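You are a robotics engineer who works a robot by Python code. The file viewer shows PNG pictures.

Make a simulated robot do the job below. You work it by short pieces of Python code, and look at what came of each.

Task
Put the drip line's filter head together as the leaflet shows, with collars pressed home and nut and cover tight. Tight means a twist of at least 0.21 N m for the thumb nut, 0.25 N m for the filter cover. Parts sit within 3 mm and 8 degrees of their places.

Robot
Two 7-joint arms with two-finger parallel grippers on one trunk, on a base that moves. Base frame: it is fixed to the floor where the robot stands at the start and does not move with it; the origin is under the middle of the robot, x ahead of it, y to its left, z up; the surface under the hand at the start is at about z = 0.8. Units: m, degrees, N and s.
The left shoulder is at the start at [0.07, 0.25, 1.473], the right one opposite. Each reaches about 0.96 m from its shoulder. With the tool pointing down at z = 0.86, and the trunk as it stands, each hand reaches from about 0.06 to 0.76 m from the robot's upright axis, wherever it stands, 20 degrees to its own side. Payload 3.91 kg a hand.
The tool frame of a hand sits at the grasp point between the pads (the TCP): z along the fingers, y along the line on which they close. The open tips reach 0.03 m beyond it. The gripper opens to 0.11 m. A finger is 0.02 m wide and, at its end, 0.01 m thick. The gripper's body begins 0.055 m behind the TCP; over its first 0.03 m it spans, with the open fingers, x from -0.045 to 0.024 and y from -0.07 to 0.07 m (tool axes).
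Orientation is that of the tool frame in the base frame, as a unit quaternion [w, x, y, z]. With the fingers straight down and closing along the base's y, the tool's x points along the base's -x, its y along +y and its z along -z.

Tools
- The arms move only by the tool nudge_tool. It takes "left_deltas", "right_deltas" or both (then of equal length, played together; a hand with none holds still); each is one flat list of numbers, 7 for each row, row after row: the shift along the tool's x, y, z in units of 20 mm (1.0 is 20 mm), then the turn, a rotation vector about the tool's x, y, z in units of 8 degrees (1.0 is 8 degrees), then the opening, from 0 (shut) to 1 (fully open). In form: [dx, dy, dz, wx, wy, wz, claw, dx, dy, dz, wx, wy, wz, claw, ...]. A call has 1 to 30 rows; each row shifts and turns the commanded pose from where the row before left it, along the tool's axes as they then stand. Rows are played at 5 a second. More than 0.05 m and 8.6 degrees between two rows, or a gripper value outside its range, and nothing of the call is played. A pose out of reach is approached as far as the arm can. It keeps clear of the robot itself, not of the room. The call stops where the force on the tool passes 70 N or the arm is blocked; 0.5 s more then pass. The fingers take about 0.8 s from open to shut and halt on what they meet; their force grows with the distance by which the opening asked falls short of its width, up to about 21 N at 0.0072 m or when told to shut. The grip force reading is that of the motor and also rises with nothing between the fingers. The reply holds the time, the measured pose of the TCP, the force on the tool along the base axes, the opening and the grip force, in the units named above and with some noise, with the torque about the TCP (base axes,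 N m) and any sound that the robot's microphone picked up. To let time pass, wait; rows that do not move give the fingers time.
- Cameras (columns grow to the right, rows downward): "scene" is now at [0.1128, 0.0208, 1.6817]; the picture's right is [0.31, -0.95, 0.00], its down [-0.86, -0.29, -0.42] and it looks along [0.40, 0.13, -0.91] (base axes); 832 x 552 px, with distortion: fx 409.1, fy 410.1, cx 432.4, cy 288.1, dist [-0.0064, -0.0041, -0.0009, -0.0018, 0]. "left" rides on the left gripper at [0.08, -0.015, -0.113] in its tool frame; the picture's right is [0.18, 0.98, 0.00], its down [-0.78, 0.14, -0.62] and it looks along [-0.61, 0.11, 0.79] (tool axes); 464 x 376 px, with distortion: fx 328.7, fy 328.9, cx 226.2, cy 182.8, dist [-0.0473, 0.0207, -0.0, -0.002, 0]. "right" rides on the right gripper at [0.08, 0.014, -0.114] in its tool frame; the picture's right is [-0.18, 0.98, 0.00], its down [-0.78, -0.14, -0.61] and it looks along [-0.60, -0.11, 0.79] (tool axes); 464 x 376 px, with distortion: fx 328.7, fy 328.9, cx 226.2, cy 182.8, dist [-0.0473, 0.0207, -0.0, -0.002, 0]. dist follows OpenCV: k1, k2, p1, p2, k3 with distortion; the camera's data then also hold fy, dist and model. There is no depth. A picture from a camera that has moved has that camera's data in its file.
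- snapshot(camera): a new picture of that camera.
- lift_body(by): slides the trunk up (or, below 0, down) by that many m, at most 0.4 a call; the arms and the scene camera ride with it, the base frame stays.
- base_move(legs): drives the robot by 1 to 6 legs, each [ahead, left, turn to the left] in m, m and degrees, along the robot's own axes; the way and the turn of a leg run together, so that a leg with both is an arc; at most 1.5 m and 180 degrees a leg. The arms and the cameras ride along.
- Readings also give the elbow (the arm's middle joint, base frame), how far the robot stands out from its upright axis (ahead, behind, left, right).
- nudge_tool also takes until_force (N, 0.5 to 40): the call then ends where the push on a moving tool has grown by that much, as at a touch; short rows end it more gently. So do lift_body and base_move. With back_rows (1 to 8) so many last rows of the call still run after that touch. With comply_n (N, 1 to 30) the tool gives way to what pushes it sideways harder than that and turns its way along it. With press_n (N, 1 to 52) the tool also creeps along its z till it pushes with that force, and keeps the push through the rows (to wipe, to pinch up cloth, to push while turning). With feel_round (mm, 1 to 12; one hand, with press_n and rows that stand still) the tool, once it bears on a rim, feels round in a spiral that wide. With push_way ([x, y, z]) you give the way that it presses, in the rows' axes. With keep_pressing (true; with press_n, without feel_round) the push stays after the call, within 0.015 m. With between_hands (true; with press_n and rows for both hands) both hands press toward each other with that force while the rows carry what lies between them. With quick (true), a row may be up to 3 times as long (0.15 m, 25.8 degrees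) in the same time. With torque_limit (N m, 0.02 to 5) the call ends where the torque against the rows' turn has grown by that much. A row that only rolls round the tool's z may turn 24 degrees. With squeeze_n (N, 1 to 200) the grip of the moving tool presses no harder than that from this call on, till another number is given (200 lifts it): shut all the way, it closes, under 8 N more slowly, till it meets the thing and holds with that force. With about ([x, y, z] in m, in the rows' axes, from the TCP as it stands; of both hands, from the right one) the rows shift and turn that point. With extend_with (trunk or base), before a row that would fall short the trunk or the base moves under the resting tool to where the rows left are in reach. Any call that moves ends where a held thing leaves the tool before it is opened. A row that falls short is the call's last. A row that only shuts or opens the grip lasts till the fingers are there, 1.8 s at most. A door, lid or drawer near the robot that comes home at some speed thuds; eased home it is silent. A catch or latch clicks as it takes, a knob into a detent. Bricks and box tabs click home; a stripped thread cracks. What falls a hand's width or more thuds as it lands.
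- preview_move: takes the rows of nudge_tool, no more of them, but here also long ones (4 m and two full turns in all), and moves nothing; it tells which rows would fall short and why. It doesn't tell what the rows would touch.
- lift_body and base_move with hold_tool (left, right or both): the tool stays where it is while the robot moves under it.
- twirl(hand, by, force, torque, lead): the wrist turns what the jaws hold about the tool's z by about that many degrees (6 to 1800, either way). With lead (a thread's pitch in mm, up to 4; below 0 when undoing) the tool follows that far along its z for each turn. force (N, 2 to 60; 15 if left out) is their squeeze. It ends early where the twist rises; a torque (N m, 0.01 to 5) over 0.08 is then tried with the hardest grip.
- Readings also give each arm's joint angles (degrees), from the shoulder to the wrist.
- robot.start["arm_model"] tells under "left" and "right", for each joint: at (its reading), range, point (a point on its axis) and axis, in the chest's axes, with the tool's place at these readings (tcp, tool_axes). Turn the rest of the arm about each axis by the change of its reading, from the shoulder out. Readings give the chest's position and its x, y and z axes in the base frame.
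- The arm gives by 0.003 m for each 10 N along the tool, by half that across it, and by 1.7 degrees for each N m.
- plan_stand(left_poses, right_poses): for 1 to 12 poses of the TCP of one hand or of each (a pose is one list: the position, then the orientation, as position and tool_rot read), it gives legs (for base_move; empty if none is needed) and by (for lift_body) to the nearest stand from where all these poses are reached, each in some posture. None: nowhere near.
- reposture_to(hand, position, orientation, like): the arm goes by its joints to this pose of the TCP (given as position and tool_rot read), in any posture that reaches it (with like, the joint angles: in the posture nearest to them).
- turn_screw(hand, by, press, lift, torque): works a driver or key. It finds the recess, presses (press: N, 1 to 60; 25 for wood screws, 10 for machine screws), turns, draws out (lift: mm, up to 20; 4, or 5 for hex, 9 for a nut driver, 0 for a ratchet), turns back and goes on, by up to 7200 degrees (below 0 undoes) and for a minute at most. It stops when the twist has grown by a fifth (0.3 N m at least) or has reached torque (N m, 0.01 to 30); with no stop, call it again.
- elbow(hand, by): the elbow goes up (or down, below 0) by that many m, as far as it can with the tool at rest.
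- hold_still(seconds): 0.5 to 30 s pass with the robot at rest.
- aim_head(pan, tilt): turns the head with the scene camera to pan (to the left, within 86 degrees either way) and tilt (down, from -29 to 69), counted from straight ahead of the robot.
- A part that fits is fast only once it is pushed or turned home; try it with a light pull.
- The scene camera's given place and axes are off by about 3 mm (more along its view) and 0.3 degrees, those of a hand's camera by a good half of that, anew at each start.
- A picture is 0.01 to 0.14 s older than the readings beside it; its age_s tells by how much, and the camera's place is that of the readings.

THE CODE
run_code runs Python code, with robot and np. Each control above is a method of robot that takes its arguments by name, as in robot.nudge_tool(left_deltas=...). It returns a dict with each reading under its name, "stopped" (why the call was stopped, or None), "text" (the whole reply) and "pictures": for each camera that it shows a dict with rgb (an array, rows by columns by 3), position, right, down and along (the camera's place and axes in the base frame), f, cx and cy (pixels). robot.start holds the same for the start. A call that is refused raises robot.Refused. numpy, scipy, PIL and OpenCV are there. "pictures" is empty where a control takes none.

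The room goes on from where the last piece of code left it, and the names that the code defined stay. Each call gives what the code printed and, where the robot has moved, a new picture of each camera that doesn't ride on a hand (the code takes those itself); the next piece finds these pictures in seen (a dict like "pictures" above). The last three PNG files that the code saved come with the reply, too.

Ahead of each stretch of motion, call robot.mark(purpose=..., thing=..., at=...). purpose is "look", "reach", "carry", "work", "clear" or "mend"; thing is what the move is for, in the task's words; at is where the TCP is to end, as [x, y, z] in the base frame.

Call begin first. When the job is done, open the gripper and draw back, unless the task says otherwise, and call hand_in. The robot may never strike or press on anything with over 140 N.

Request:
begin()

```text
The code runs in /workdir/runs/start0.
time_s: 0.0
left_position: [0.4572, 0.3144, 1.1328]
left_tool_rot: [-0.001, 0.0, 1.0, -0.001]
left_wrist_force: [-0.3, -0.1, 0.5]
left_ft_torque: [0.0, 0.0, 0.0]
left_gripper_width: 0.1098
left_finger_force: 0.1
left_joint angles: [35.2, 59.6, -49.4, 120.8, 63.9, -94.2, 50.7]
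left_elbow: [0.2042, 0.5883, 1.3061]
right_position: [0.422, -0.044, 1.1611]
right_tool_rot: [0.0, 0.0, 1.0, -0.001]
right_wrist_force: [-0.4, -0.3, 0.5]
right_ft_torque: [-0.03, -0.02, 0.0]
right_gripper_width: 0.1099
right_finger_force: 0.1
right_joint angles: [43.8, 20.8, -61.4, 119.9, 53.8, -115.4, 79.5]
right_elbow: [0.3387, -0.3735, 1.2041]
trunk travel left (down, up): [-0.908, 0.032]
robot x, y, heading: [-0.0019, 0.003, 0.2]
stands out: [0.512, 0.29, 0.673, 0.452]
chest position: [0.0041, 0.0019, 1.4718]
chest axes: [[1.0, 0.0, -0.0031], [0.0, 1.0, -0.0011], [0.0031, 0.0011, 1.0]]
head pan, tilt: [18.3, 65.1]
at 0 s; pictures: scene
```

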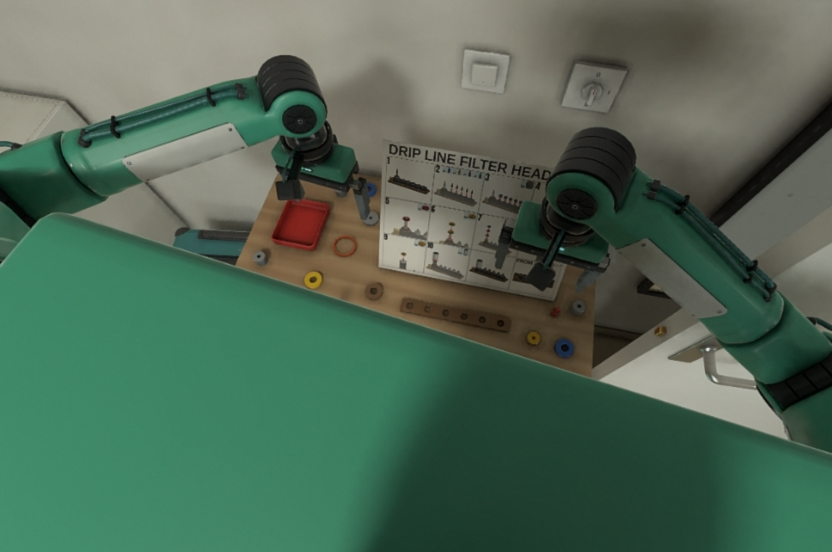

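```python
from PIL import Image
import cv2, os
print(robot.start.keys())
print(robot.start['arm_model'])
def save(p,name,scale=1,crop=None):
    im=Image.fromarray(np.asarray(p['rgb']).astype(np.uint8))
    if crop: im=im.crop(crop)
    if scale!=1: im=im.resize((int(im.width*scale),int(im.height*scale)),Image.LANCZOS)
    im.save(name)
P={}
for c in ['scene','left','right']:
    r=robot.snapshot(camera=c)
    P[c]=r['pictures'][c]
    print({k:v for k,v in P[c].items() if k!='rgb'})
save(P['scene'],'s.png',3,(220,120,620,400))
save(P['left'],'l.png',2)
save(P['right'],'r.png',2)
print(r['text'])
```

```text
dict_keys(['stopped', 'text', 'time_s', 'left_position', 'left_tool_rot', 'left_wrist_force', 'left_ft_torque', 'left_gripper_width', 'left_finger_force', 'left_joint angles', 'left_elbow', 'right_position', 'right_tool_rot', 'right_wrist_force', 'right_ft_torque', 'right_gripper_width', 'right_finger_force', 'right_joint angles', 'right_elbow', 'trunk travel left (down, up)', 'robot x, y, heading', 'stands out', 'chest position', 'chest axes', 'head pan, tilt', 'pictures', 'arm_model'])
{'left': {'at': [35.17, 59.65, -49.4, 120.84, 63.91, -94.15, 50.7], 'range': [[-66.0, 170.0], [-23.0, 147.0], [-147.0, 147.0], [2.0, 144.0], [-164.0, 164.0], [-115.0, 115.0], [-172.0, 172.0]], 'point': [[0.0654, 0.1728, 0.0007], [0.0654, 0.2484, 0.0008], [0.1004, 0.352, -0.0485], [0.2005, 0.5861, -0.1669], [0.2896, 0.5056, -0.1667], [0.4485, 0.3114, -0.1478], [0.4487, 0.3115, -0.2028]], 'axis': [[0.0, -1.0, -0.0011], [0.8157, -0.0006, 0.5785], [-0.2923, -0.8634, 0.4112], [-0.2944, -0.3279, -0.8977], [-0.6314, 0.7718, -0.0749], [-0.7738, -0.6335, -0.0047], [-0.0052, -0.0011, 1.0]], 'slides': [False, False, False, False, False, False, False], 'tcp': [0.4495, 0.3116, -0.3378], 'tool_axes':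 [[-1.0, -0.0001, -0.0052], [-0.0001, 1.0, 0.0011], [0.0052, 0.0011, -1.0]]}, 'right': {'at': [43.82, 20.81, -61.41, 119.92, 53.82, -115.35, 79.5], 'range': [[-66.0, 170.0], [-23.0, 147.0], [-147.0, 147.0], [2.0, 144.0], [-164.0, 164.0], [-115.0, 115.0], [-172.0, 172.0]], 'point': [[0.0654, -0.176, 0.0004], [0.0654, -0.2516, 0.0003], [0.1433, -0.2941, -0.0805], [0.3363, -0.377, -0.2667], [0.3724, -0.2698, -0.2263], [0.4132, -0.0463, -0.1181], [0.4135, -0.0463, -0.1731]], 'axis': [[0.0, -1.0, -0.0011], [-0.7193, 0.0007, -0.6947], [0.6494, -0.3545, -0.6728], [0.5135, -0.4482, 0.7318], [0.1623, 0.8881, 0.43], [0.9833, -0.1822, 0.0052], [0.0055, 0.0011, -1.0]], 'slides': [False, False, False, False, False, False, False], 'tcp': [0.4143, -0.0461, -0.3081], 'tool_axes': [[-1.0, 0.0, -0.0055], [0.0, 1.0, 0.0011], [0.0055, 0.0011, -1.0]]}}
{'position': array([0.1128, 0.0208, 1.6817]), 'right': array([ 0.314 , -0.9494,  0.    ]), 'down': array([-0.8623, -0.2852, -0.4185]), 'along': array([ 0.3973,  0.1314, -0.9082]), 'f': 409.1, 'cx': 432.4, 'cy': 288.1, 'fy': 410.1, 'dist': array([-0.0064, -0.0041, -0.0009, -0.0018,  0.    ]), 'model': 'radial', 'age_s': 0.054}
{'position': array([0.3779, 0.3003, 1.2447]), 'right': array([-0.1776,  0.9841, -0.0026]), 'down': array([0.7763, 0.1417, 0.6143]), 'along': array([ 0.6049,  0.107 , -0.7891]), 'f': 328.7, 'cx': 226.2, 'cy': 182.8, 'fy': 328.9, 'dist': array([-0.0473,  0.0207, -0.    , -0.002 ,  0.    ]), 'model': 'radial', 'age_s': 0.028}
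{'position': array([ 0.3421, -0.0299,  1.2753]), 'right': array([ 1.775e-01,  9.841e-01, -9.000e-04]), 'down': array([ 0.7759, -0.1393,  0.6153]), 'along': array([ 0.6054, -0.1099, -0.7883]), 'f': 328.7, 'cx': 226.2, 'cy': 182.8, 'fy': 328.9, 'dist': array([-0.0473,  0.0207, -0.    , -0.002 ,  0.    ]), 'model': 'radial', 'age_s': 0.039}
taken
at 0 s; pictures: s.png, l.png, r.png
```

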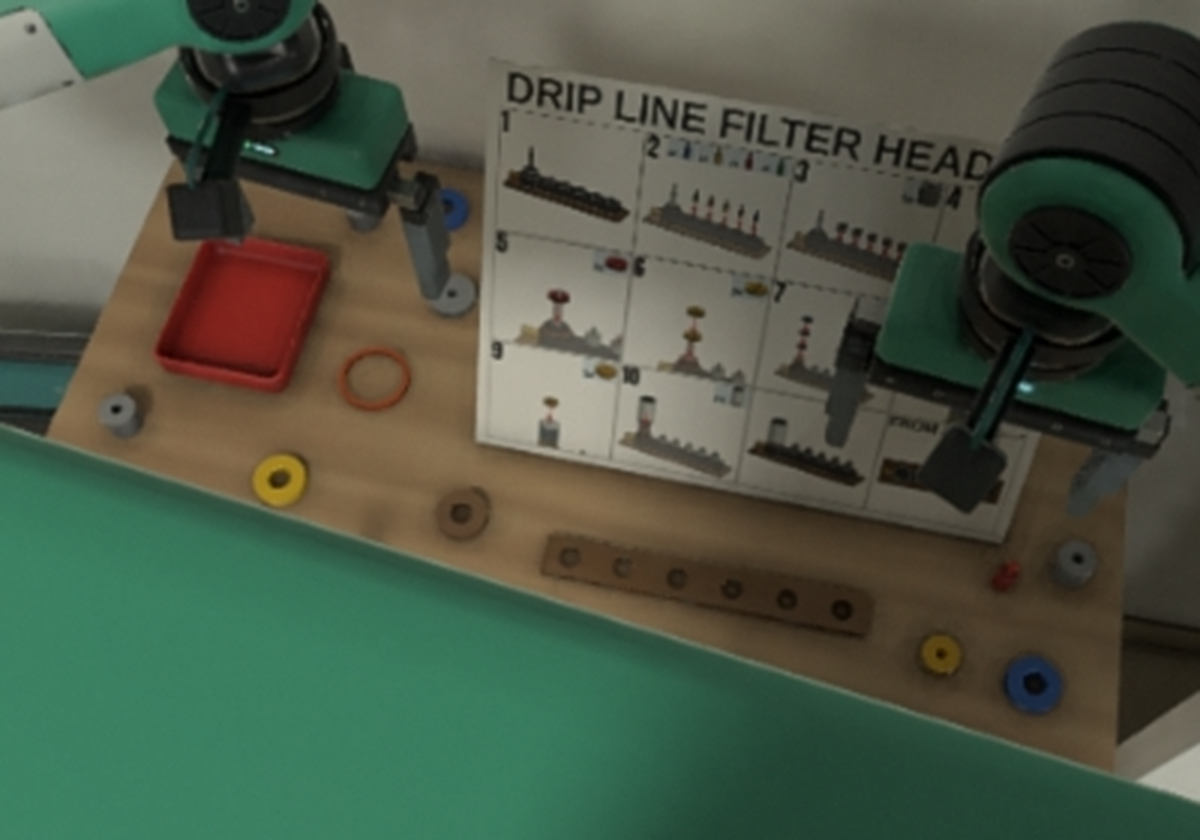

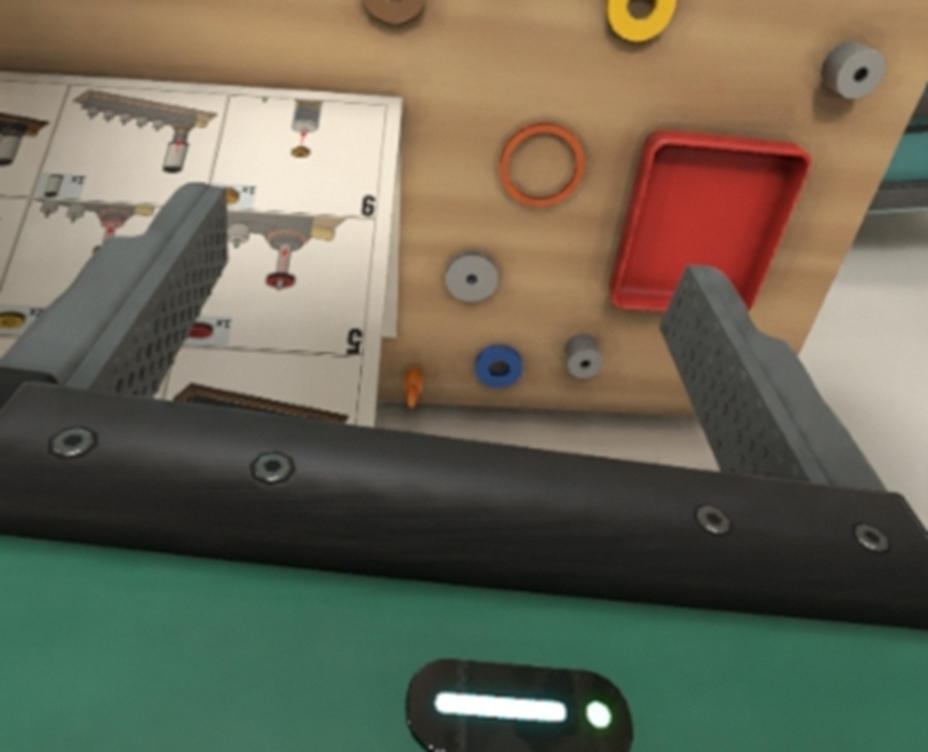

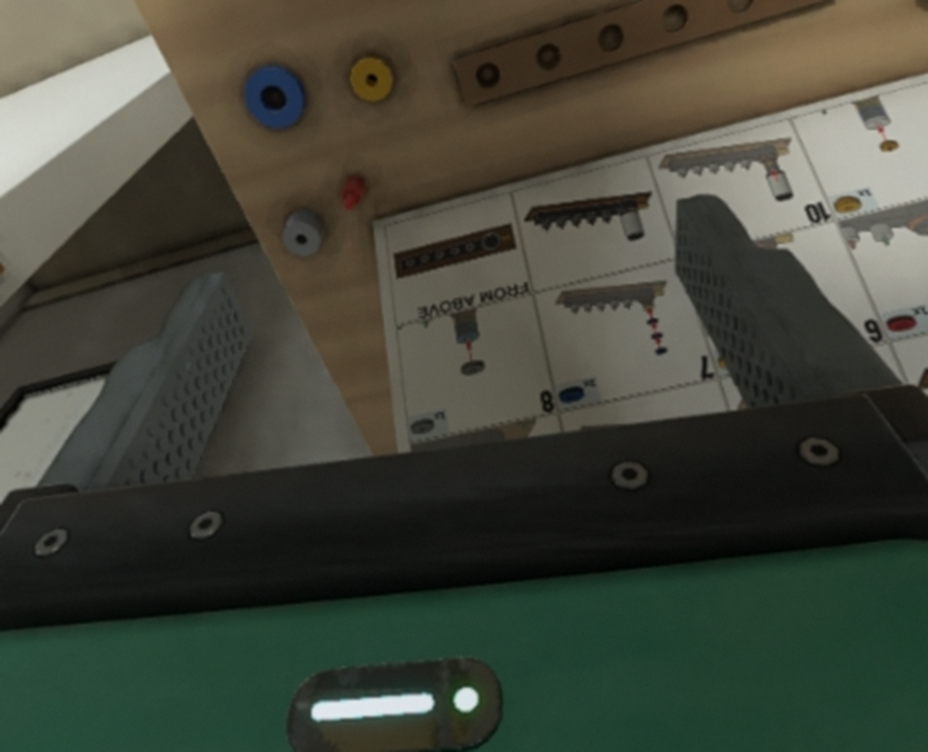

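```python
from scipy.spatial.transform import Rotation as Rot
def Kof(p): return np.array([[p['f'],0,p['cx']],[0,p.get('fy',p['f']),p['cy']],[0,0,1]])
def Rof(p): return np.array([p['right'],p['down'],p['along']]).T
def ray(p,u,v):
    x=cv2.undistortPoints(np.array([[[u,v]]],float),Kof(p),np.array(p['dist'],float))[0,0]
    d=Rof(p)@np.array([x[0],x[1],1]); return d/np.linalg.norm(d)
def onz(p,u,v,z):
    d=ray(p,u,v); o=np.array(p['position']); return o+d*(z-o[2])/d[2]
def proj(p,X):
    X=np.atleast_2d(np.array(X,float)); Y=(X-p['position'])@Rof(p)
    uv,_=cv2.projectPoints(Y,np.zeros(3),np.zeros(3),Kof(p),np.array(p['dist'],float)); return uv[:,0]
def tri(obs):
    A=np.zeros((3,3));b=np.zeros(3)
    for p,u,v in obs:
        d=ray(p,u,v);M=np.eye(3)-np.outer(d,d);A+=M;b+=M@p['position']
    X=np.linalg.solve(A,b)
    return X,[np.round(proj(p,X)[0]-[u,v],1) for p,u,v in obs]
np.set_printoptions(precision=4,suppress=True,linewidth=150)
S=P['scene'];L=P['left'];R=P['right']
def s(x,y): return (S,220+x/3-0.33,120+y/3-0.33)
def l(x,y): return (L,x/2-.25,y/2-.25)
def r_(x,y): return (R,x/2-.25,y/2-.25)
print('oring',tri([s(375,378),l(542,165)]))
print('yellow',tri([s(280,479),l(642,8)]))
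print('grey',tri([s(117,409),l(861,73)]))
print('greydisc',tri([s(453,294),l(472,278)]))
print('leaf BL',tri([s(477,442),l(402,98)]))
print('leaf BR',tri([s(1003,542),r_(374,221)]))
print('blue',tri([s(1035,684),r_(273,97)]))
print('yel nut',tri([s(941,654),r_(371,78)]))
print('grey',tri([s(1078,558),r_(301,239)]))
print('hole',tri([s(842,609),r_(487,74)]))
for n,uv in dict(chest1=(240,268),chest2=(410,323),chest3=(592,378),tablefarL=(277,178),tableR=(596,280)).items(): print(n,onz(S,*uv,0.8))
```

```text
oring (array([0.529 , 0.3854, 0.8184]), [array([-0.7,  0.6]), array([-1.2,  1.3])])
yellow (array([0.425 , 0.4206, 0.8147]), [array([-0.2,  0. ]), array([-0.4,  0.2])])
grey (array([0.4291, 0.5509, 0.8456]), [array([0.4, 0.2]), array([0.9, 0.2])])
greydisc (array([0.6303, 0.3588, 0.8069]), [array([-0.4,  1.1]), array([-0.5,  1.9])])
leaf BL (array([0.5053, 0.2879, 0.8086]), [array([-0.5,  0.6]), array([-0.8,  1.2])])
leaf BR (array([ 0.5406, -0.1256,  0.8326]), [array([-0.6,  0.2]), array([-0.6,  0.7])])
blue (array([ 0.4471, -0.174 ,  0.8133]), [array([-0.3,  0.1]), array([-0.3,  0.3])])
yel nut (array([ 0.4447, -0.1029,  0.8227]), [array([0.1, 0. ]), array([ 0.2, -0.1])])
grey (array([ 0.545 , -0.1821,  0.8331]), [array([-0.4,  0.4]), array([-0.2,  0.8])])
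hole (array([ 0.4578, -0.0268,  0.8162]), [array([0.5, 0.4]), array([1. , 0.2])])
chest1 [0.4027 0.6081 0.8   ]
chest2 [0.3993 0.1694 0.8   ]
chest3 [ 0.4041 -0.2466  0.8   ]
tablefarL [0.6771 0.6501 0.8   ]
tableR [ 0.6421 -0.2182  0.8   ]
at 0 s; pictures: none, as the robot has not moved
```

```python
import time
robot.mark(purpose="look",thing="the table with the parts and the leaflet",at=[0.277,0.314,1.133])
r=robot.base_move(legs=[[-0.18,0,0]])
print(r['text'])
for c in ['scene','left','right']:
    P[c+'1']=robot.snapshot(camera=c)['pictures'][c]
save(P['scene1'],'s.png',3,(220,80,620,400))
save(P['left1'],'l.png',2)
save(P['right1'],'r.png',2)
```

```text
time_s: 2.2
left_position: [0.2745, 0.3148, 1.1321]
left_tool_rot: [-0.001, 0.0, 1.0, -0.001]
left_wrist_force: [0.2, 0.2, -0.1]
left_ft_torque: [-0.01, 0.03, -0.03]
left_gripper_width: 0.1098
left_finger_force: 0.1
left_joint angles: [35.2, 59.6, -49.4, 120.7, 64.0, -94.2, 50.6]
left_elbow: [0.0217, 0.5889, 1.3072]
right_position: [0.2405, -0.0428, 1.1616]
right_tool_rot: [-0.001, -0.001, 1.0, -0.001]
right_wrist_force: [-0.8, 0.4, -0.4]
right_ft_torque: [0.0, 0.03, 0.0]
right_gripper_width: 0.1099
right_finger_force: 0.1
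right_joint angles: [43.8, 20.8, -61.4, 119.8, 53.8, -115.3, 79.4]
right_elbow: [0.1582, -0.3741, 1.2069]
trunk travel left (down, up): [-0.908, 0.032]
robot x, y, heading: [-0.1809, 0.0008, 0.0]
stands out: [0.512, 0.29, 0.673, 0.452]
chest position: [-0.1775, 0.0016, 1.4732]
chest axes: [[1.0, 0.0017, -0.003], [-0.0017, 1.0, -0.0011], [0.003, 0.0011, 1.0]]
head pan, tilt: [18.3, 65.1]
at 2 s; pictures: scene, s.png, l.png, r.png
```

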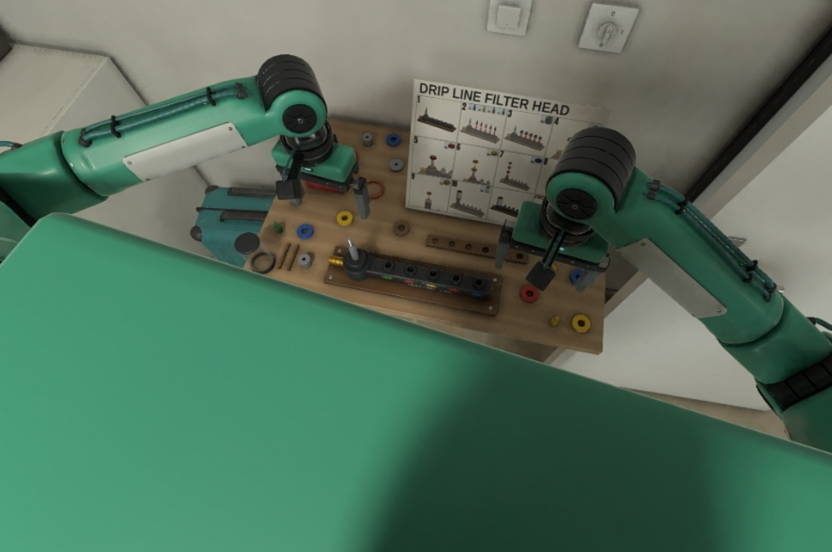

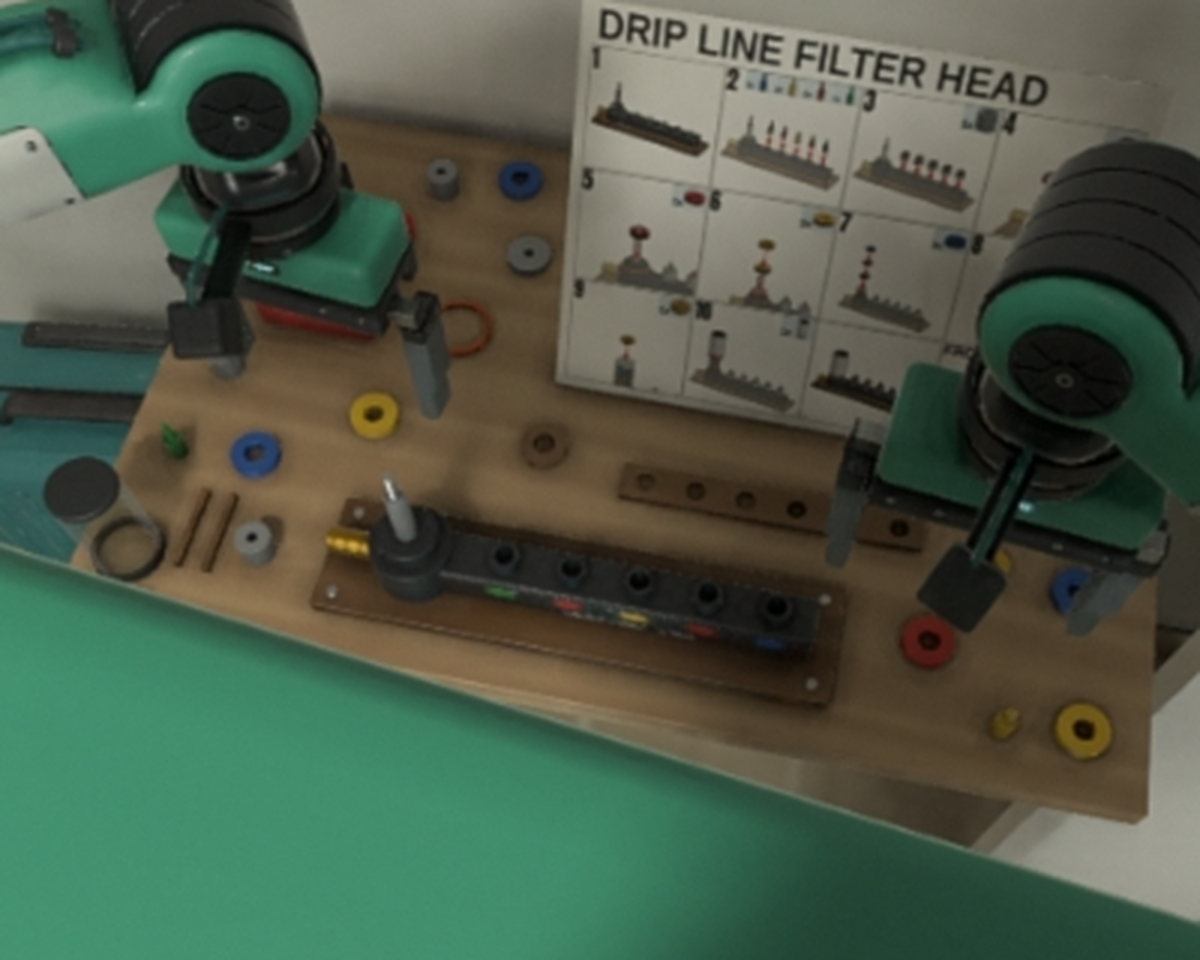

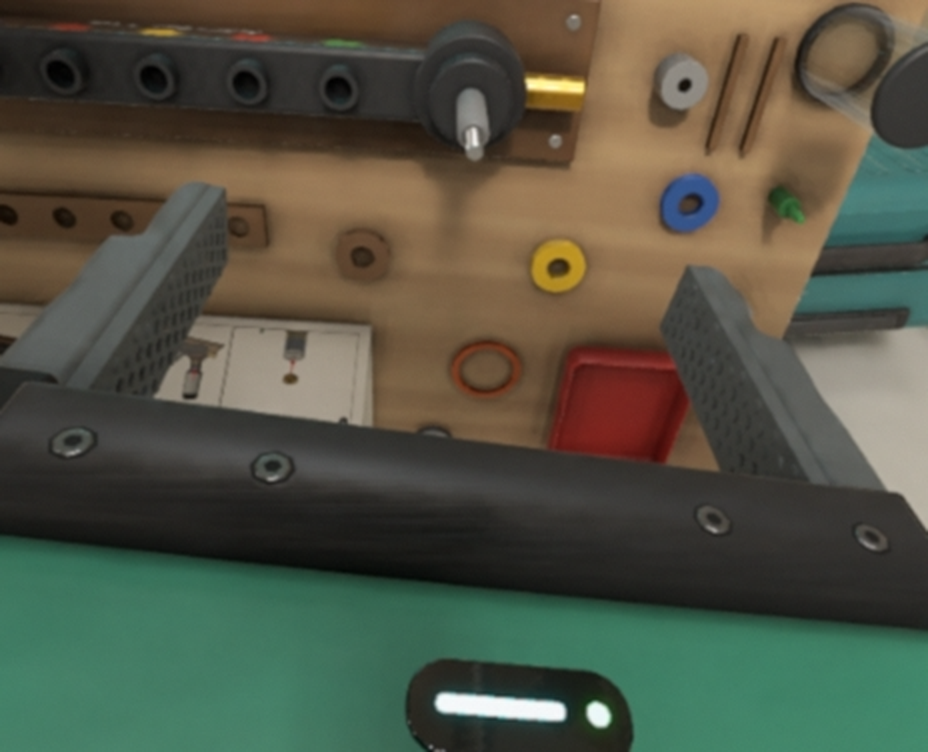

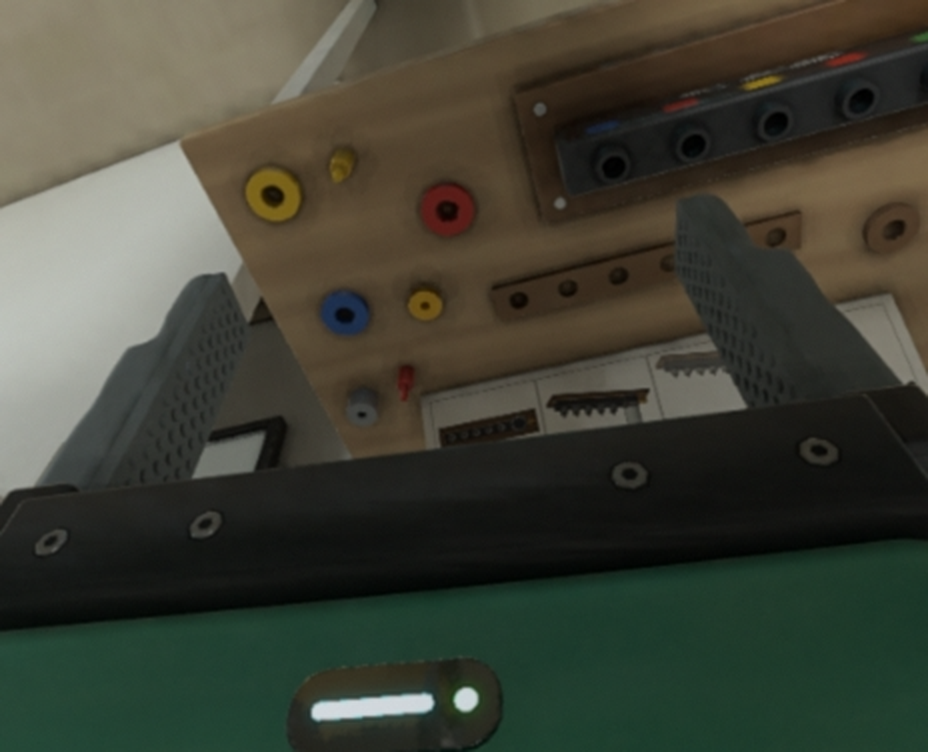

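```python
def avg(c,n=8):
    ps=[robot.snapshot(camera=c)['pictures'][c] for i in range(n)]
    p=dict(ps[-1]); p['rgb']=np.mean([q['rgb'].astype(np.float32) for q in ps],0)
    for k in ['position','right','down','along']: p[k]=np.mean([q[k] for q in ps],0)
    return p
S1=avg('scene');L1=avg('left');R1=avg('right')
print(S1['position'])
def s1(x,y): return (S1,220+x/3-0.33,80+y/3-0.33)
def l1(x,y): return (L1,x/2-.25,y/2-.25)
def r1(x,y): return (R1,x/2-.25,y/2-.25)
print('leaf TL',tri([s(490,60),s1(583,-3)]))
print('leaf BL',tri([s(477,442),l(402,98),s1(556,383),l1(372,326)]))
print('leaf BR',tri([s(1003,542),r_(374,221),r1(421,395)]))
print('spindle',tri([s1(389,483),l1(474,154)]))
print('port1',tri([s1(505,554),l1(339,91)]))
print('port5',tri([s1(777,607),r1(612,167)]))
print('cover',tri([s1(82,489),l1(922,95)]))
print('tableNR',tri([s1(1146,818),r1(181,143)]))
def enh(p,name,scale,crop,g=1.0):
    a=np.clip(p['rgb'],0,255)[crop[1]:crop[3],crop[0]:crop[2]]
    a=cv2.resize(a.astype(np.float32),None,fx=scale,fy=scale,interpolation=cv2.INTER_CUBIC)
    b=cv2.GaussianBlur(a,(0,0),scale*0.9); a=a+0.9*(a-b)
    Image.fromarray(np.clip(a*g,0,255).astype(np.uint8)).save(name)
enh(S1,'a.png',6,(400,70,620,240),1.4)
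enh(S1,'b.png',6,(230,110,430,310),1.4)
enh(S1,'c.png',6,(420,210,620,360),1.6)
```

```text
[-0.0693  0.0209  1.6817]
leaf TL (array([0.6548, 0.3028, 1.0709]), [array([-0.1, -0.1]), array([0.1, 0.1])])
leaf BL (array([0.5065, 0.2884, 0.8063]), [array([-0.4,  0.5]), array([-0.4,  1.8]), array([-0.5,  0.7]), array([-0.9,  0.7])])
leaf BR (array([ 0.5576, -0.1323,  0.7966]), [array([-0.5,  0.8]), array([0.2, 1.1]), array([-0.2,  0.2])])
spindle (array([0.3049, 0.3302, 0.9379]), [array([-0.,  0.]), array([-0.1,  0. ])])
port1 (array([0.3119, 0.255 , 0.861 ]), [array([-0.6,  0.7]), array([-0.9,  1.6])])
port5 (array([0.3423, 0.0472, 0.8468]), [array([0.1, 0.4]), array([0.4, 0.6])])
cover (array([0.2438, 0.5512, 0.9079]), [array([0.7, 0.5]), array([1.8, 0.9])])
tableNR (array([ 0.2917, -0.2616,  0.7852]), [array([-0.2,  0.1]), array([-0.1,  0.3])])
at 2 s; pictures: a.png, b.png, c.png
```

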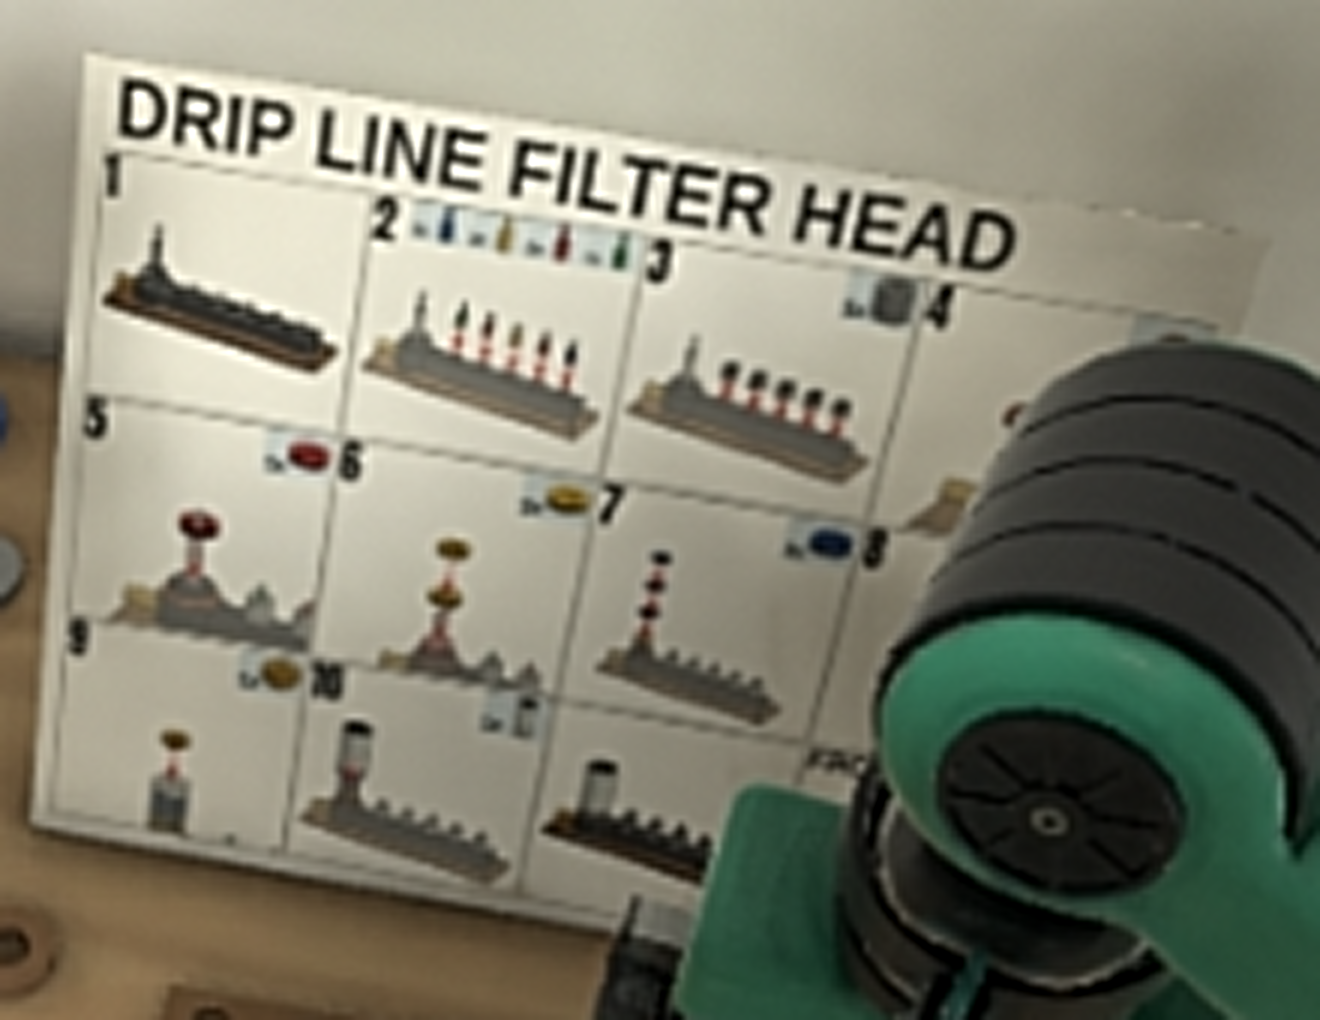

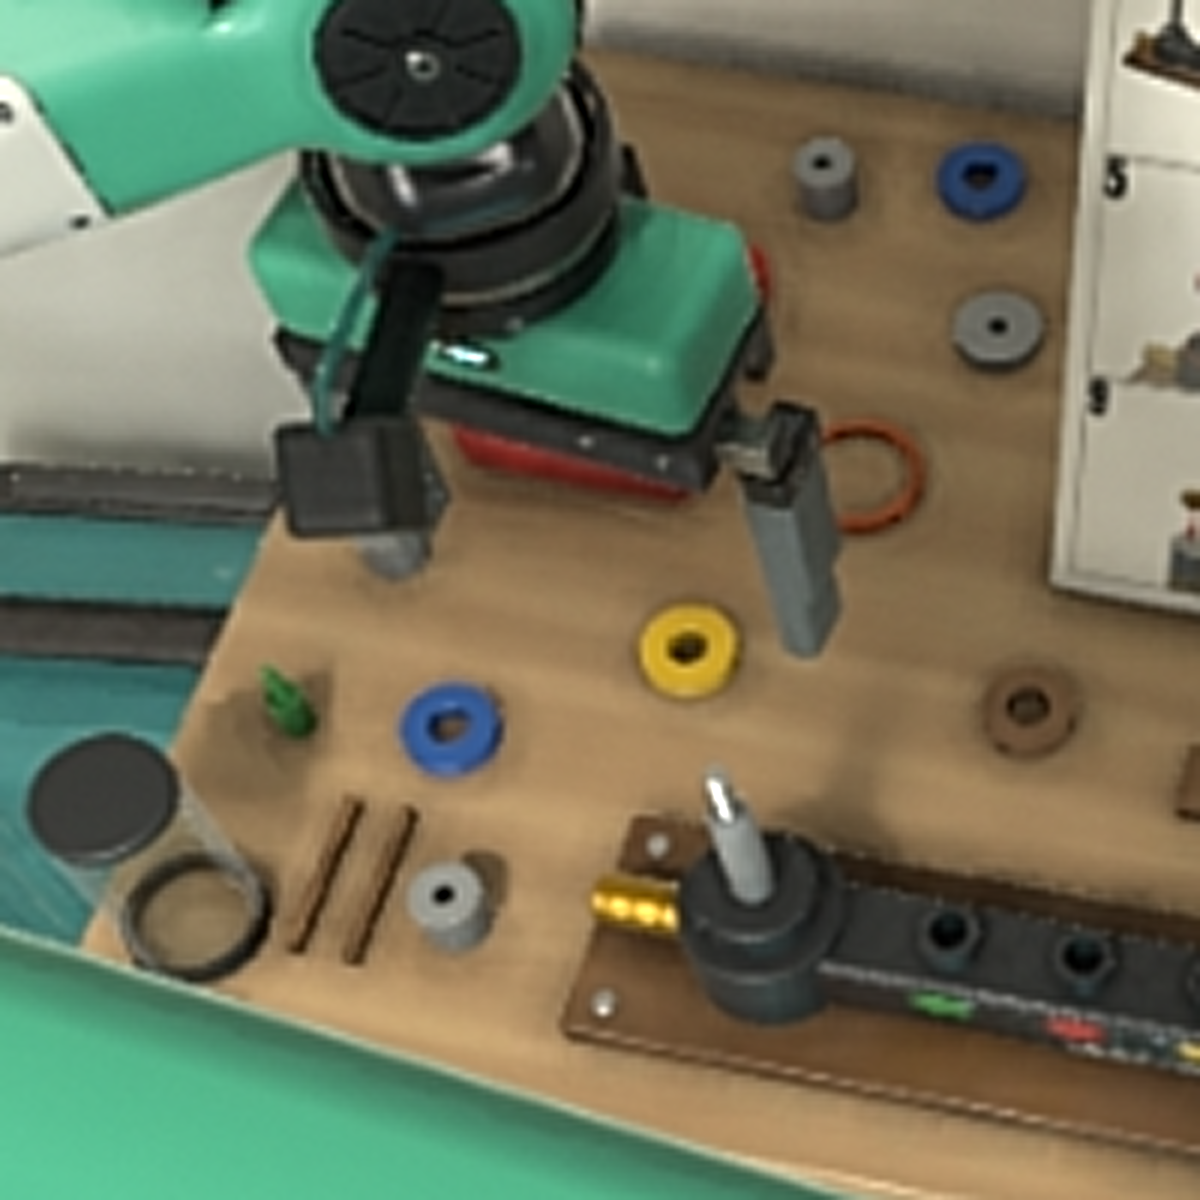

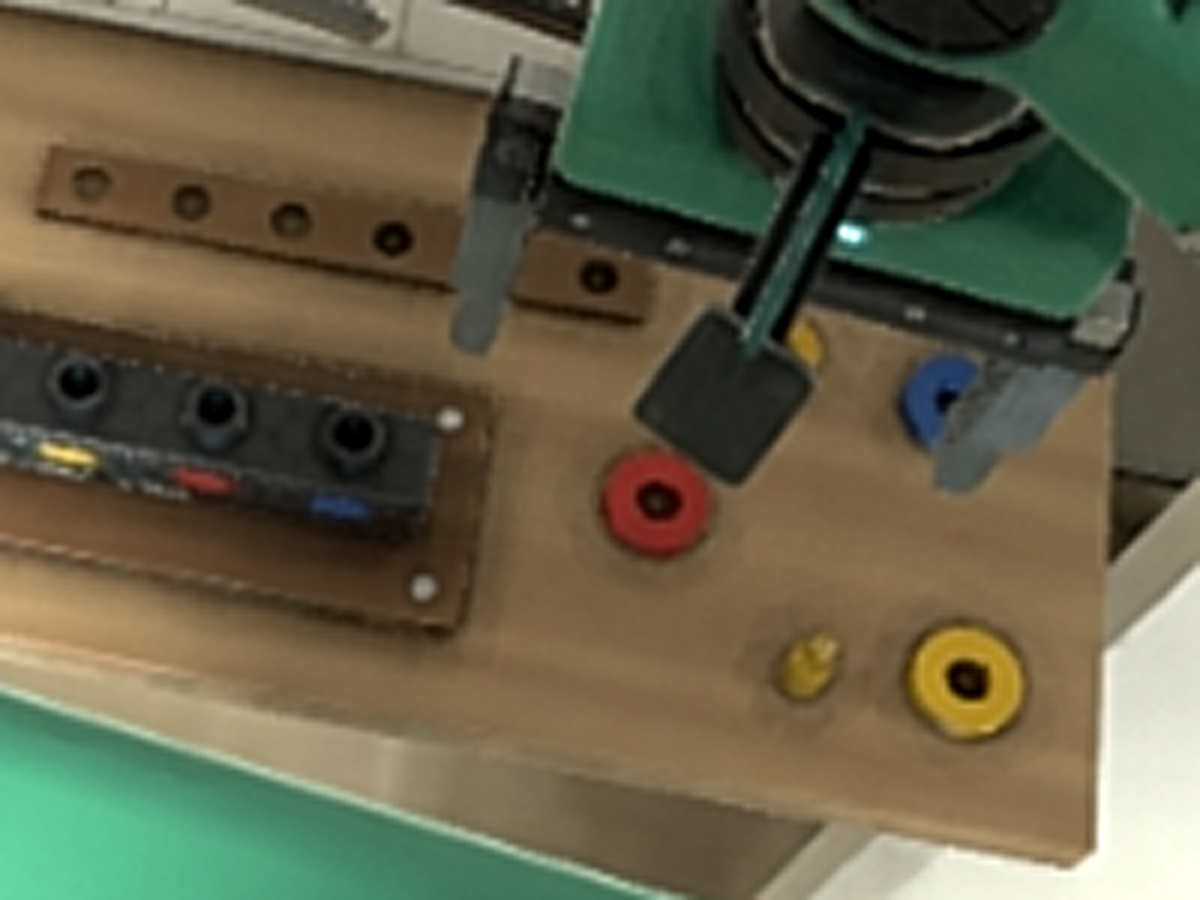

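```python
print('switch',tri([(S,485,75),(S1,508,17)]))
print('knob plate',tri([(S,575,62),(S1,591,3)]), tri([(S,612,114),(S1,620,54)]))
th=np.radians(7.5)
U=np.array([np.cos(th),np.sin(th),0]);V=np.array([-np.sin(th),np.cos(th),0]);Z=np.array([0,0,1.])
def uv(X): return np.array([X@U,X@V,X[2]])
def xyz(u,v,z): return u*U+v*V+z*Z
def top(p,z=0.8,ur=(0.2,0.85),vr=(-0.35,0.62),res=0.001):
    us=np.arange(ur[1],ur[0],-res);vs=np.arange(vr[1],vr[0],-res)
    uu,vv=np.meshgrid(us,vs,indexing='ij')
    X=uu[...,None]*U+vv[...,None]*V+z*Z
    Y=(X.reshape(-1,3)-p['position'])@Rof(p)
    m=proj(p,X.reshape(-1,3)); bad=(Y[:,2]<0.02)|(np.hypot(Y[:,0],Y[:,1])>1.4*Y[:,2]); m[bad]=-100
    m=m.reshape(uu.shape+(2,)).astype(np.float32)
    return cv2.remap(np.asarray(p['rgb'],np.float32),m[...,0],m[...,1],cv2.INTER_CUBIC)
def sv(a,n,g=1): Image.fromarray(np.clip(a*g,0,255).astype(np.uint8)).save(n)
sv(np.vstack([top(S),top(S1)]),'a.png',1.4)
sv(np.vstack([top(L),top(L1)]),'b.png',1.1)
sv(np.vstack([top(R),top(R1)]),'c.png',1.6)
print('orange',uv(onz(L,413/2,378/2,0.805)))
print('far edge',uv(onz(L,500/2,410/2,0.8)),uv(onz(L,690/2,415/2,0.8)))
```

```text
switch (array([0.7934, 0.1421, 1.1518]), [array([-0.4, -0.2]), array([0.4, 0.1])])
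knob plate (array([ 0.83  , -0.0107,  1.1886]), [array([-0.3, -0.1]), array([0.2, 0. ])]) (array([ 0.812 , -0.1038,  1.1151]), [array([-2.4,  0.1]), array([ 2.2, -0.2])])
orange [0.771  0.2303 0.805 ]
far edge [0.8084 0.3092 0.8   ] [0.8062 0.4841 0.8   ]
at 2 s; pictures: a.png, b.png, c.png
```

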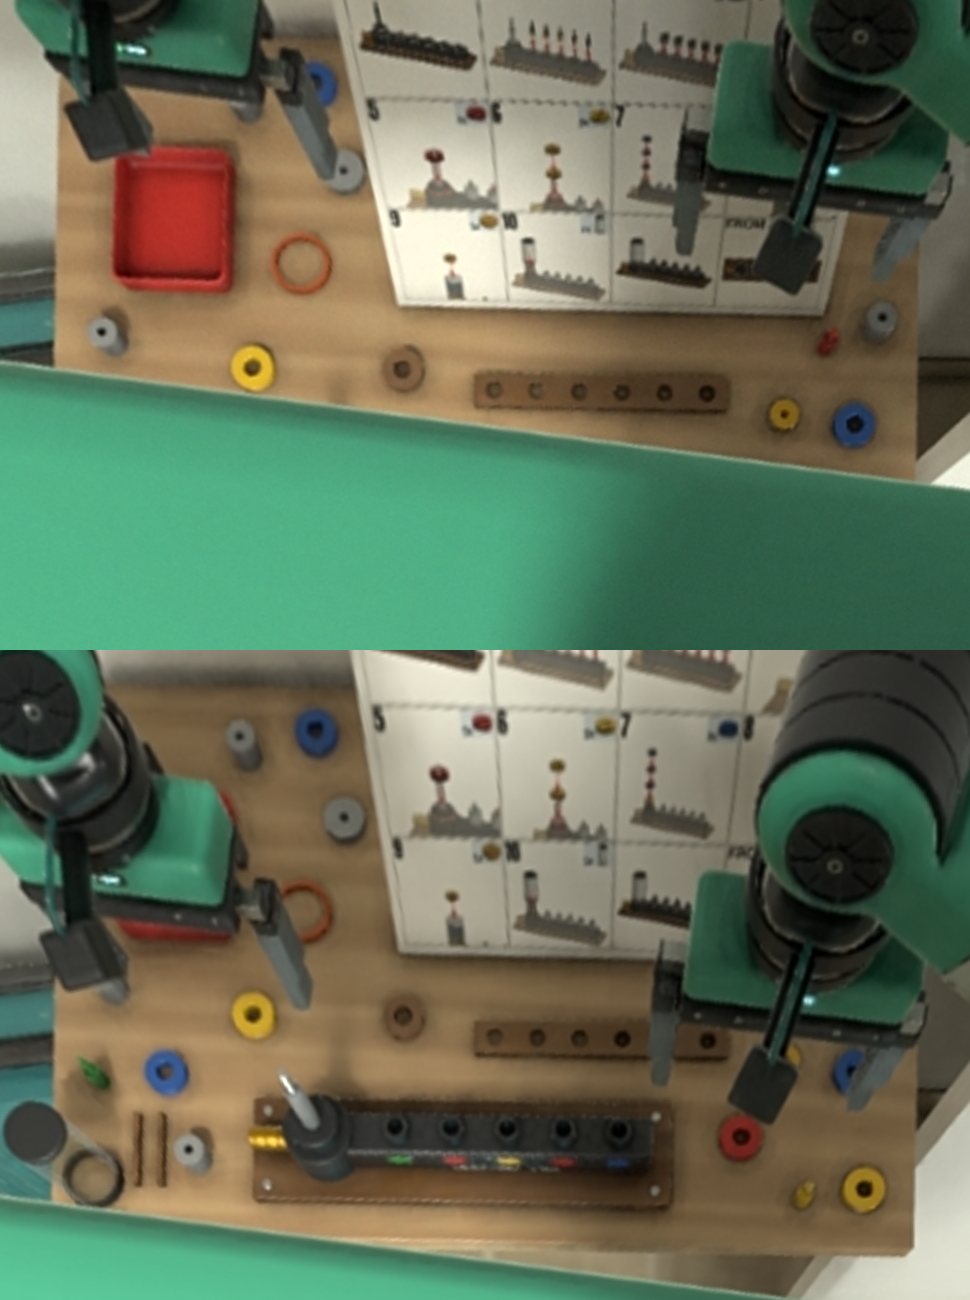

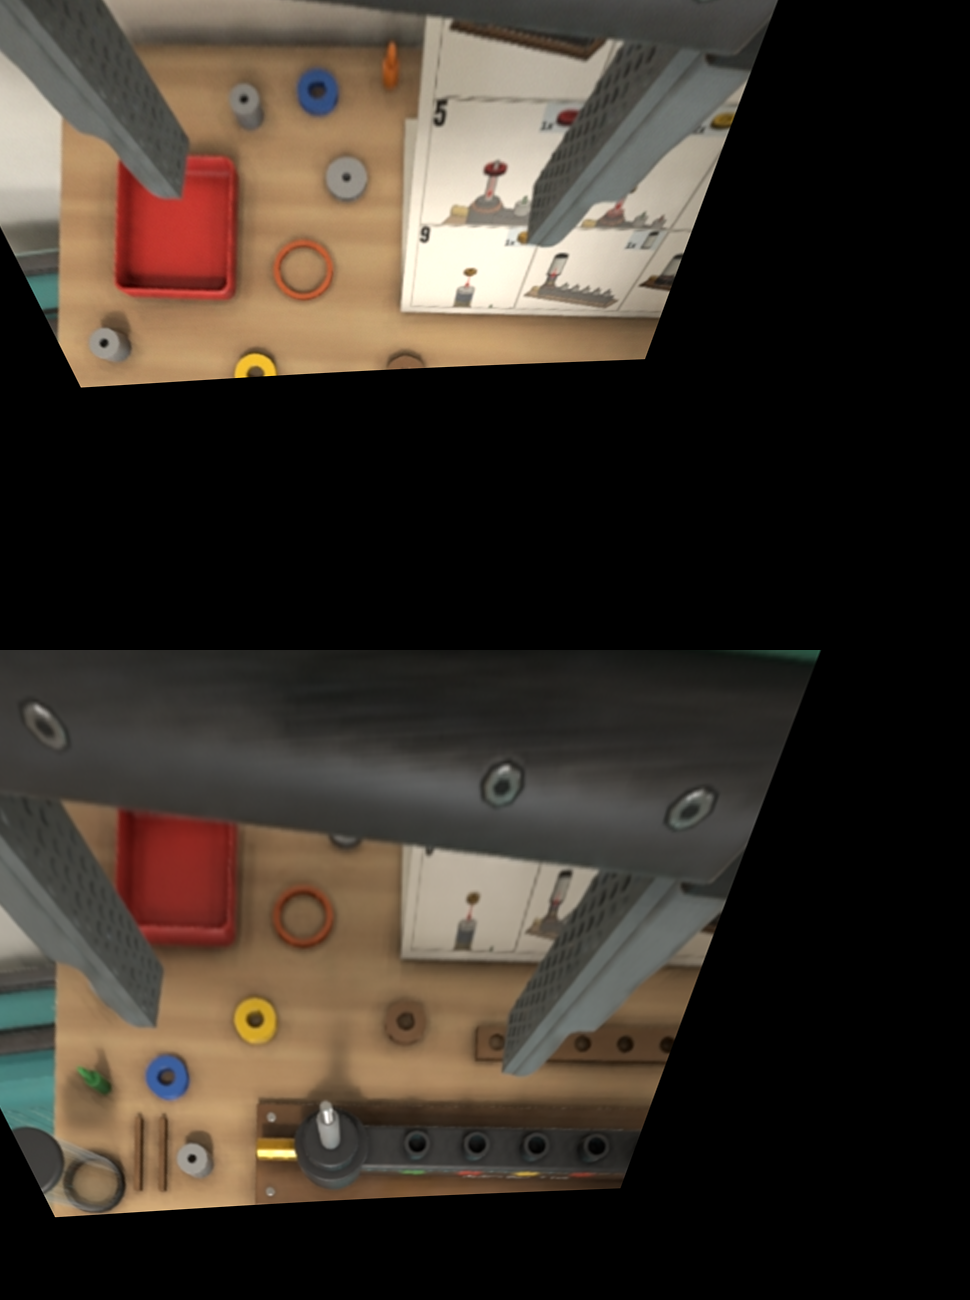

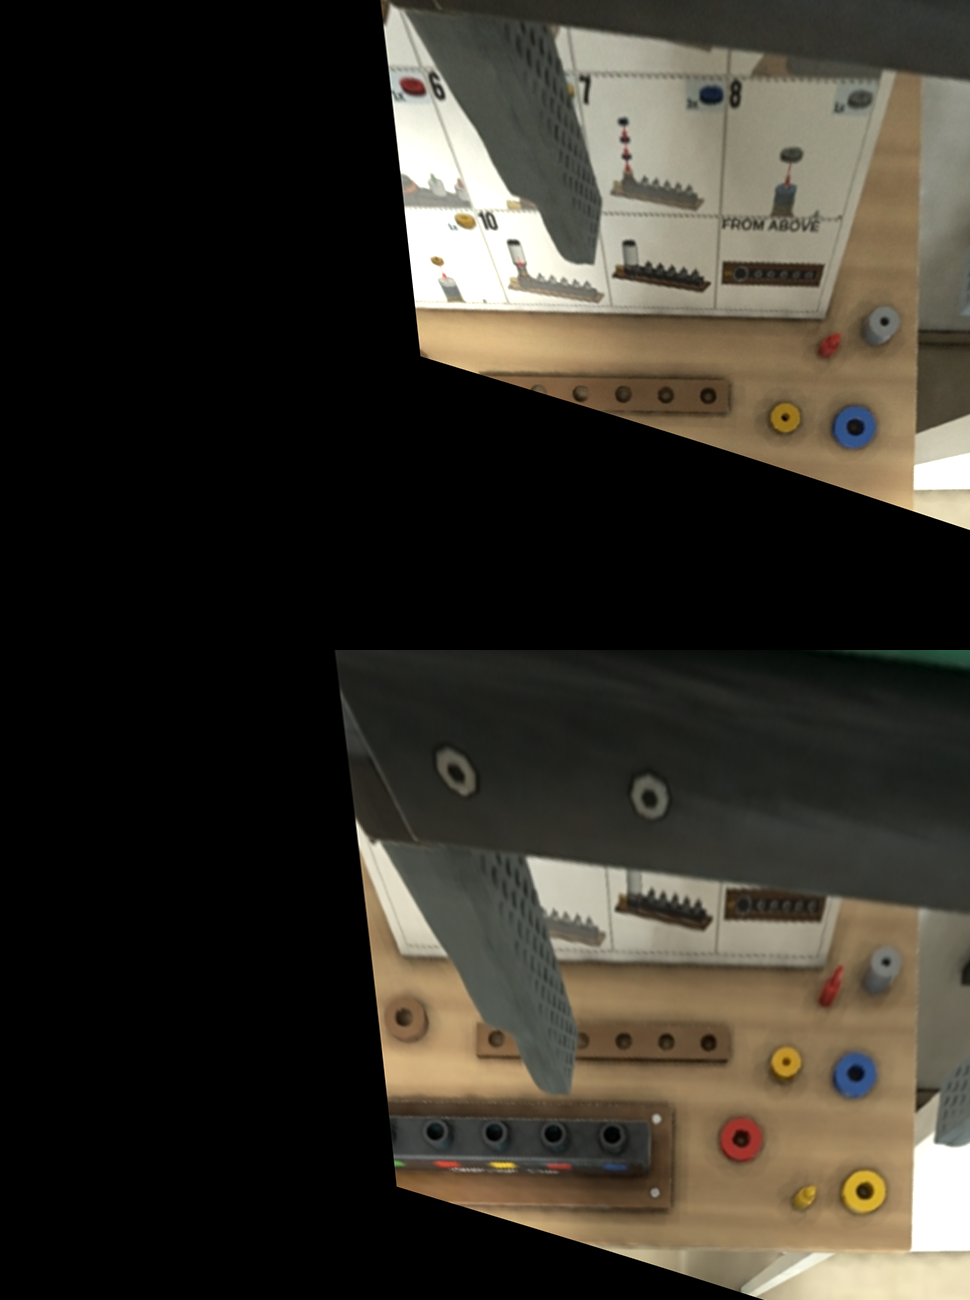

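```python
from scipy.spatial.transform import Slerp
ST={}
def upd(r):
    for k,v in r.items():
        if k not in('pictures','text','stopped'): ST[k]=v
    return r
def q2R(q): return Rot.from_quat([q[1],q[2],q[3],q[0]]).as_matrix()
def R2q(R):
    q=Rot.from_matrix(R).as_quat(); return [float(q[3]),float(q[0]),float(q[1]),float(q[2])]
r=robot.snapshot(camera='left'); print(r.keys())
def ori(yaw=0,tilt=0,roll=0):
    "yaw: heading (deg, from table's u toward v) in which the camera looks; tilt: fingers lean that way"
    a=np.radians(yaw); h=np.cos(a)*U+np.sin(a)*V
    t=np.radians(tilt)
    z=-Z*np.cos(t)+h*np.sin(t); x=-h*np.cos(t)-Z*np.sin(t); y=np.cross(z,x)
    return np.array([x,y,z]).T@Rot.from_euler('z',roll,degrees=True).as_matrix()
Rl=ori(-75,35); pl=xyz(0.69,0.36,1.0)
print(pl,R2q(Rl))
print(robot.plan_stand(left_poses=[list(map(float,pl))+R2q(Rl)]))
```

```text
dict_keys(['stopped', 'text', 'taken', 'pictures'])
[0.6371 0.447  1.    ] [0.25002773453094485, 0.529856748561937, 0.7929866632849939, -0.16706319110093482]
{'stopped': None, 'text': 'legs: [[0.225, 0.075, 0.0]]\nby: 0.0', 'legs': [[0.225, 0.075, 0.0]], 'by': 0.0, 'pictures': {}}
at 2 s; pictures: scene
```

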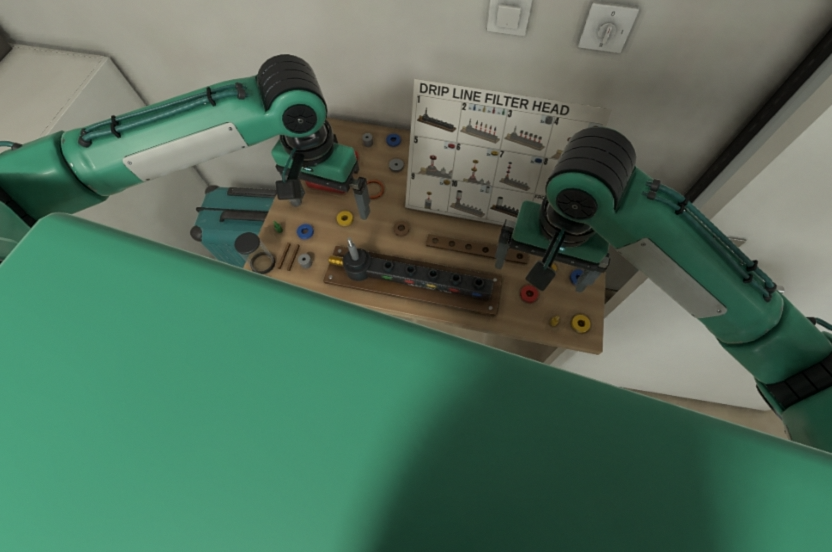

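```python
X,e=tri([(S,65,100),(S1,108,57)]);print('cabinet corner',uv(X),e)
X,e=tri([(S,181,232),(S1,211,188)]);print('suitcase corner',uv(X),e)
X,e=tri([(S,485,75),(S1,508,17)]);print('switch',uv(X),e)
X,e=tri([(S,592,95),(S1,607,33)]);print('knob',uv(X),e)
X,e=tri([(S,463,90),(S1,487,29)]);print('switch plate',uv(X),e)
X,e=tri([(S,561,105),(S1,578,45)]);print('knob plate',uv(X),e)
AM=robot.start['arm_model']
def fk(hand,q,cp,ca):
    m=AM[hand];T=np.eye(4);pts=[]
    for i in range(7):
        p=np.array(m['point'][i]);a=np.array(m['axis'][i]);a=a/np.linalg.norm(a)
        pts.append((T@np.r_[p,1])[:3])
        Rj=Rot.from_rotvec(a*np.radians(q[i]-m['at'][i])).as_matrix()
        Tj=np.eye(4);Tj[:3,:3]=Rj;Tj[:3,3]=p-Rj@p;T=T@Tj
    tcp=(T@np.r_[m['tcp'],1])[:3];Rt=T[:3,:3]@np.array(m['tool_axes']).T
    C=np.array(ca).T
    return np.array(cp)+C@tcp,C@Rt,np.array(cp)+np.array(pts)@C.T
st=robot.start
print(fk('left',st['left_joint angles'],st['chest position'],st['chest axes']))
sv(S1['rgb'],'a.png',1.3)
enh(L1,'b.png',5,(0,0,300,110),1.2)
enh(R1,'c.png',5,(220,10,464,140),1.8)
```

```text
cabinet corner [0.8384 1.162  0.8886] [array([0.1, 0.1]), array([-0.2, -0.1])]
suitcase corner [0.6644 0.9343 0.5621] [array([-0.2, -0.1]), array([0.2, 0.1])]
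switch [0.8051 0.0374 1.1518] [array([-0.4, -0.2]), array([0.4, 0.1])]
knob [ 0.775  -0.1593  1.1636] [array([ 0., -0.]), array([-0., -0.])]
switch plate [0.7609 0.0735 1.1497] [array([-1.1, -0.5]), array([1. , 0.5])]
knob plate [ 0.784  -0.1139  1.1265] [array([ 0., -0.]), array([-0., -0.])]
(array([0.4528, 0.313 , 1.1323]), array([[-1.    , -0.0002,  0.002 ],
       [-0.0002,  1.    ,  0.0003],
       [-0.002 ,  0.0003, -1.    ]]), array([[0.0695, 0.1747, 1.4721],
       [0.0695, 0.2503, 1.4721],
       [0.1044, 0.3538, 1.4225],
       [0.2043, 0.5876, 1.3035],
       [0.2935, 0.5071, 1.3035],
       [0.4524, 0.313 , 1.3223],
       [0.4525, 0.313 , 1.2673]]))
at 2 s; pictures: a.png, b.png, c.png
```

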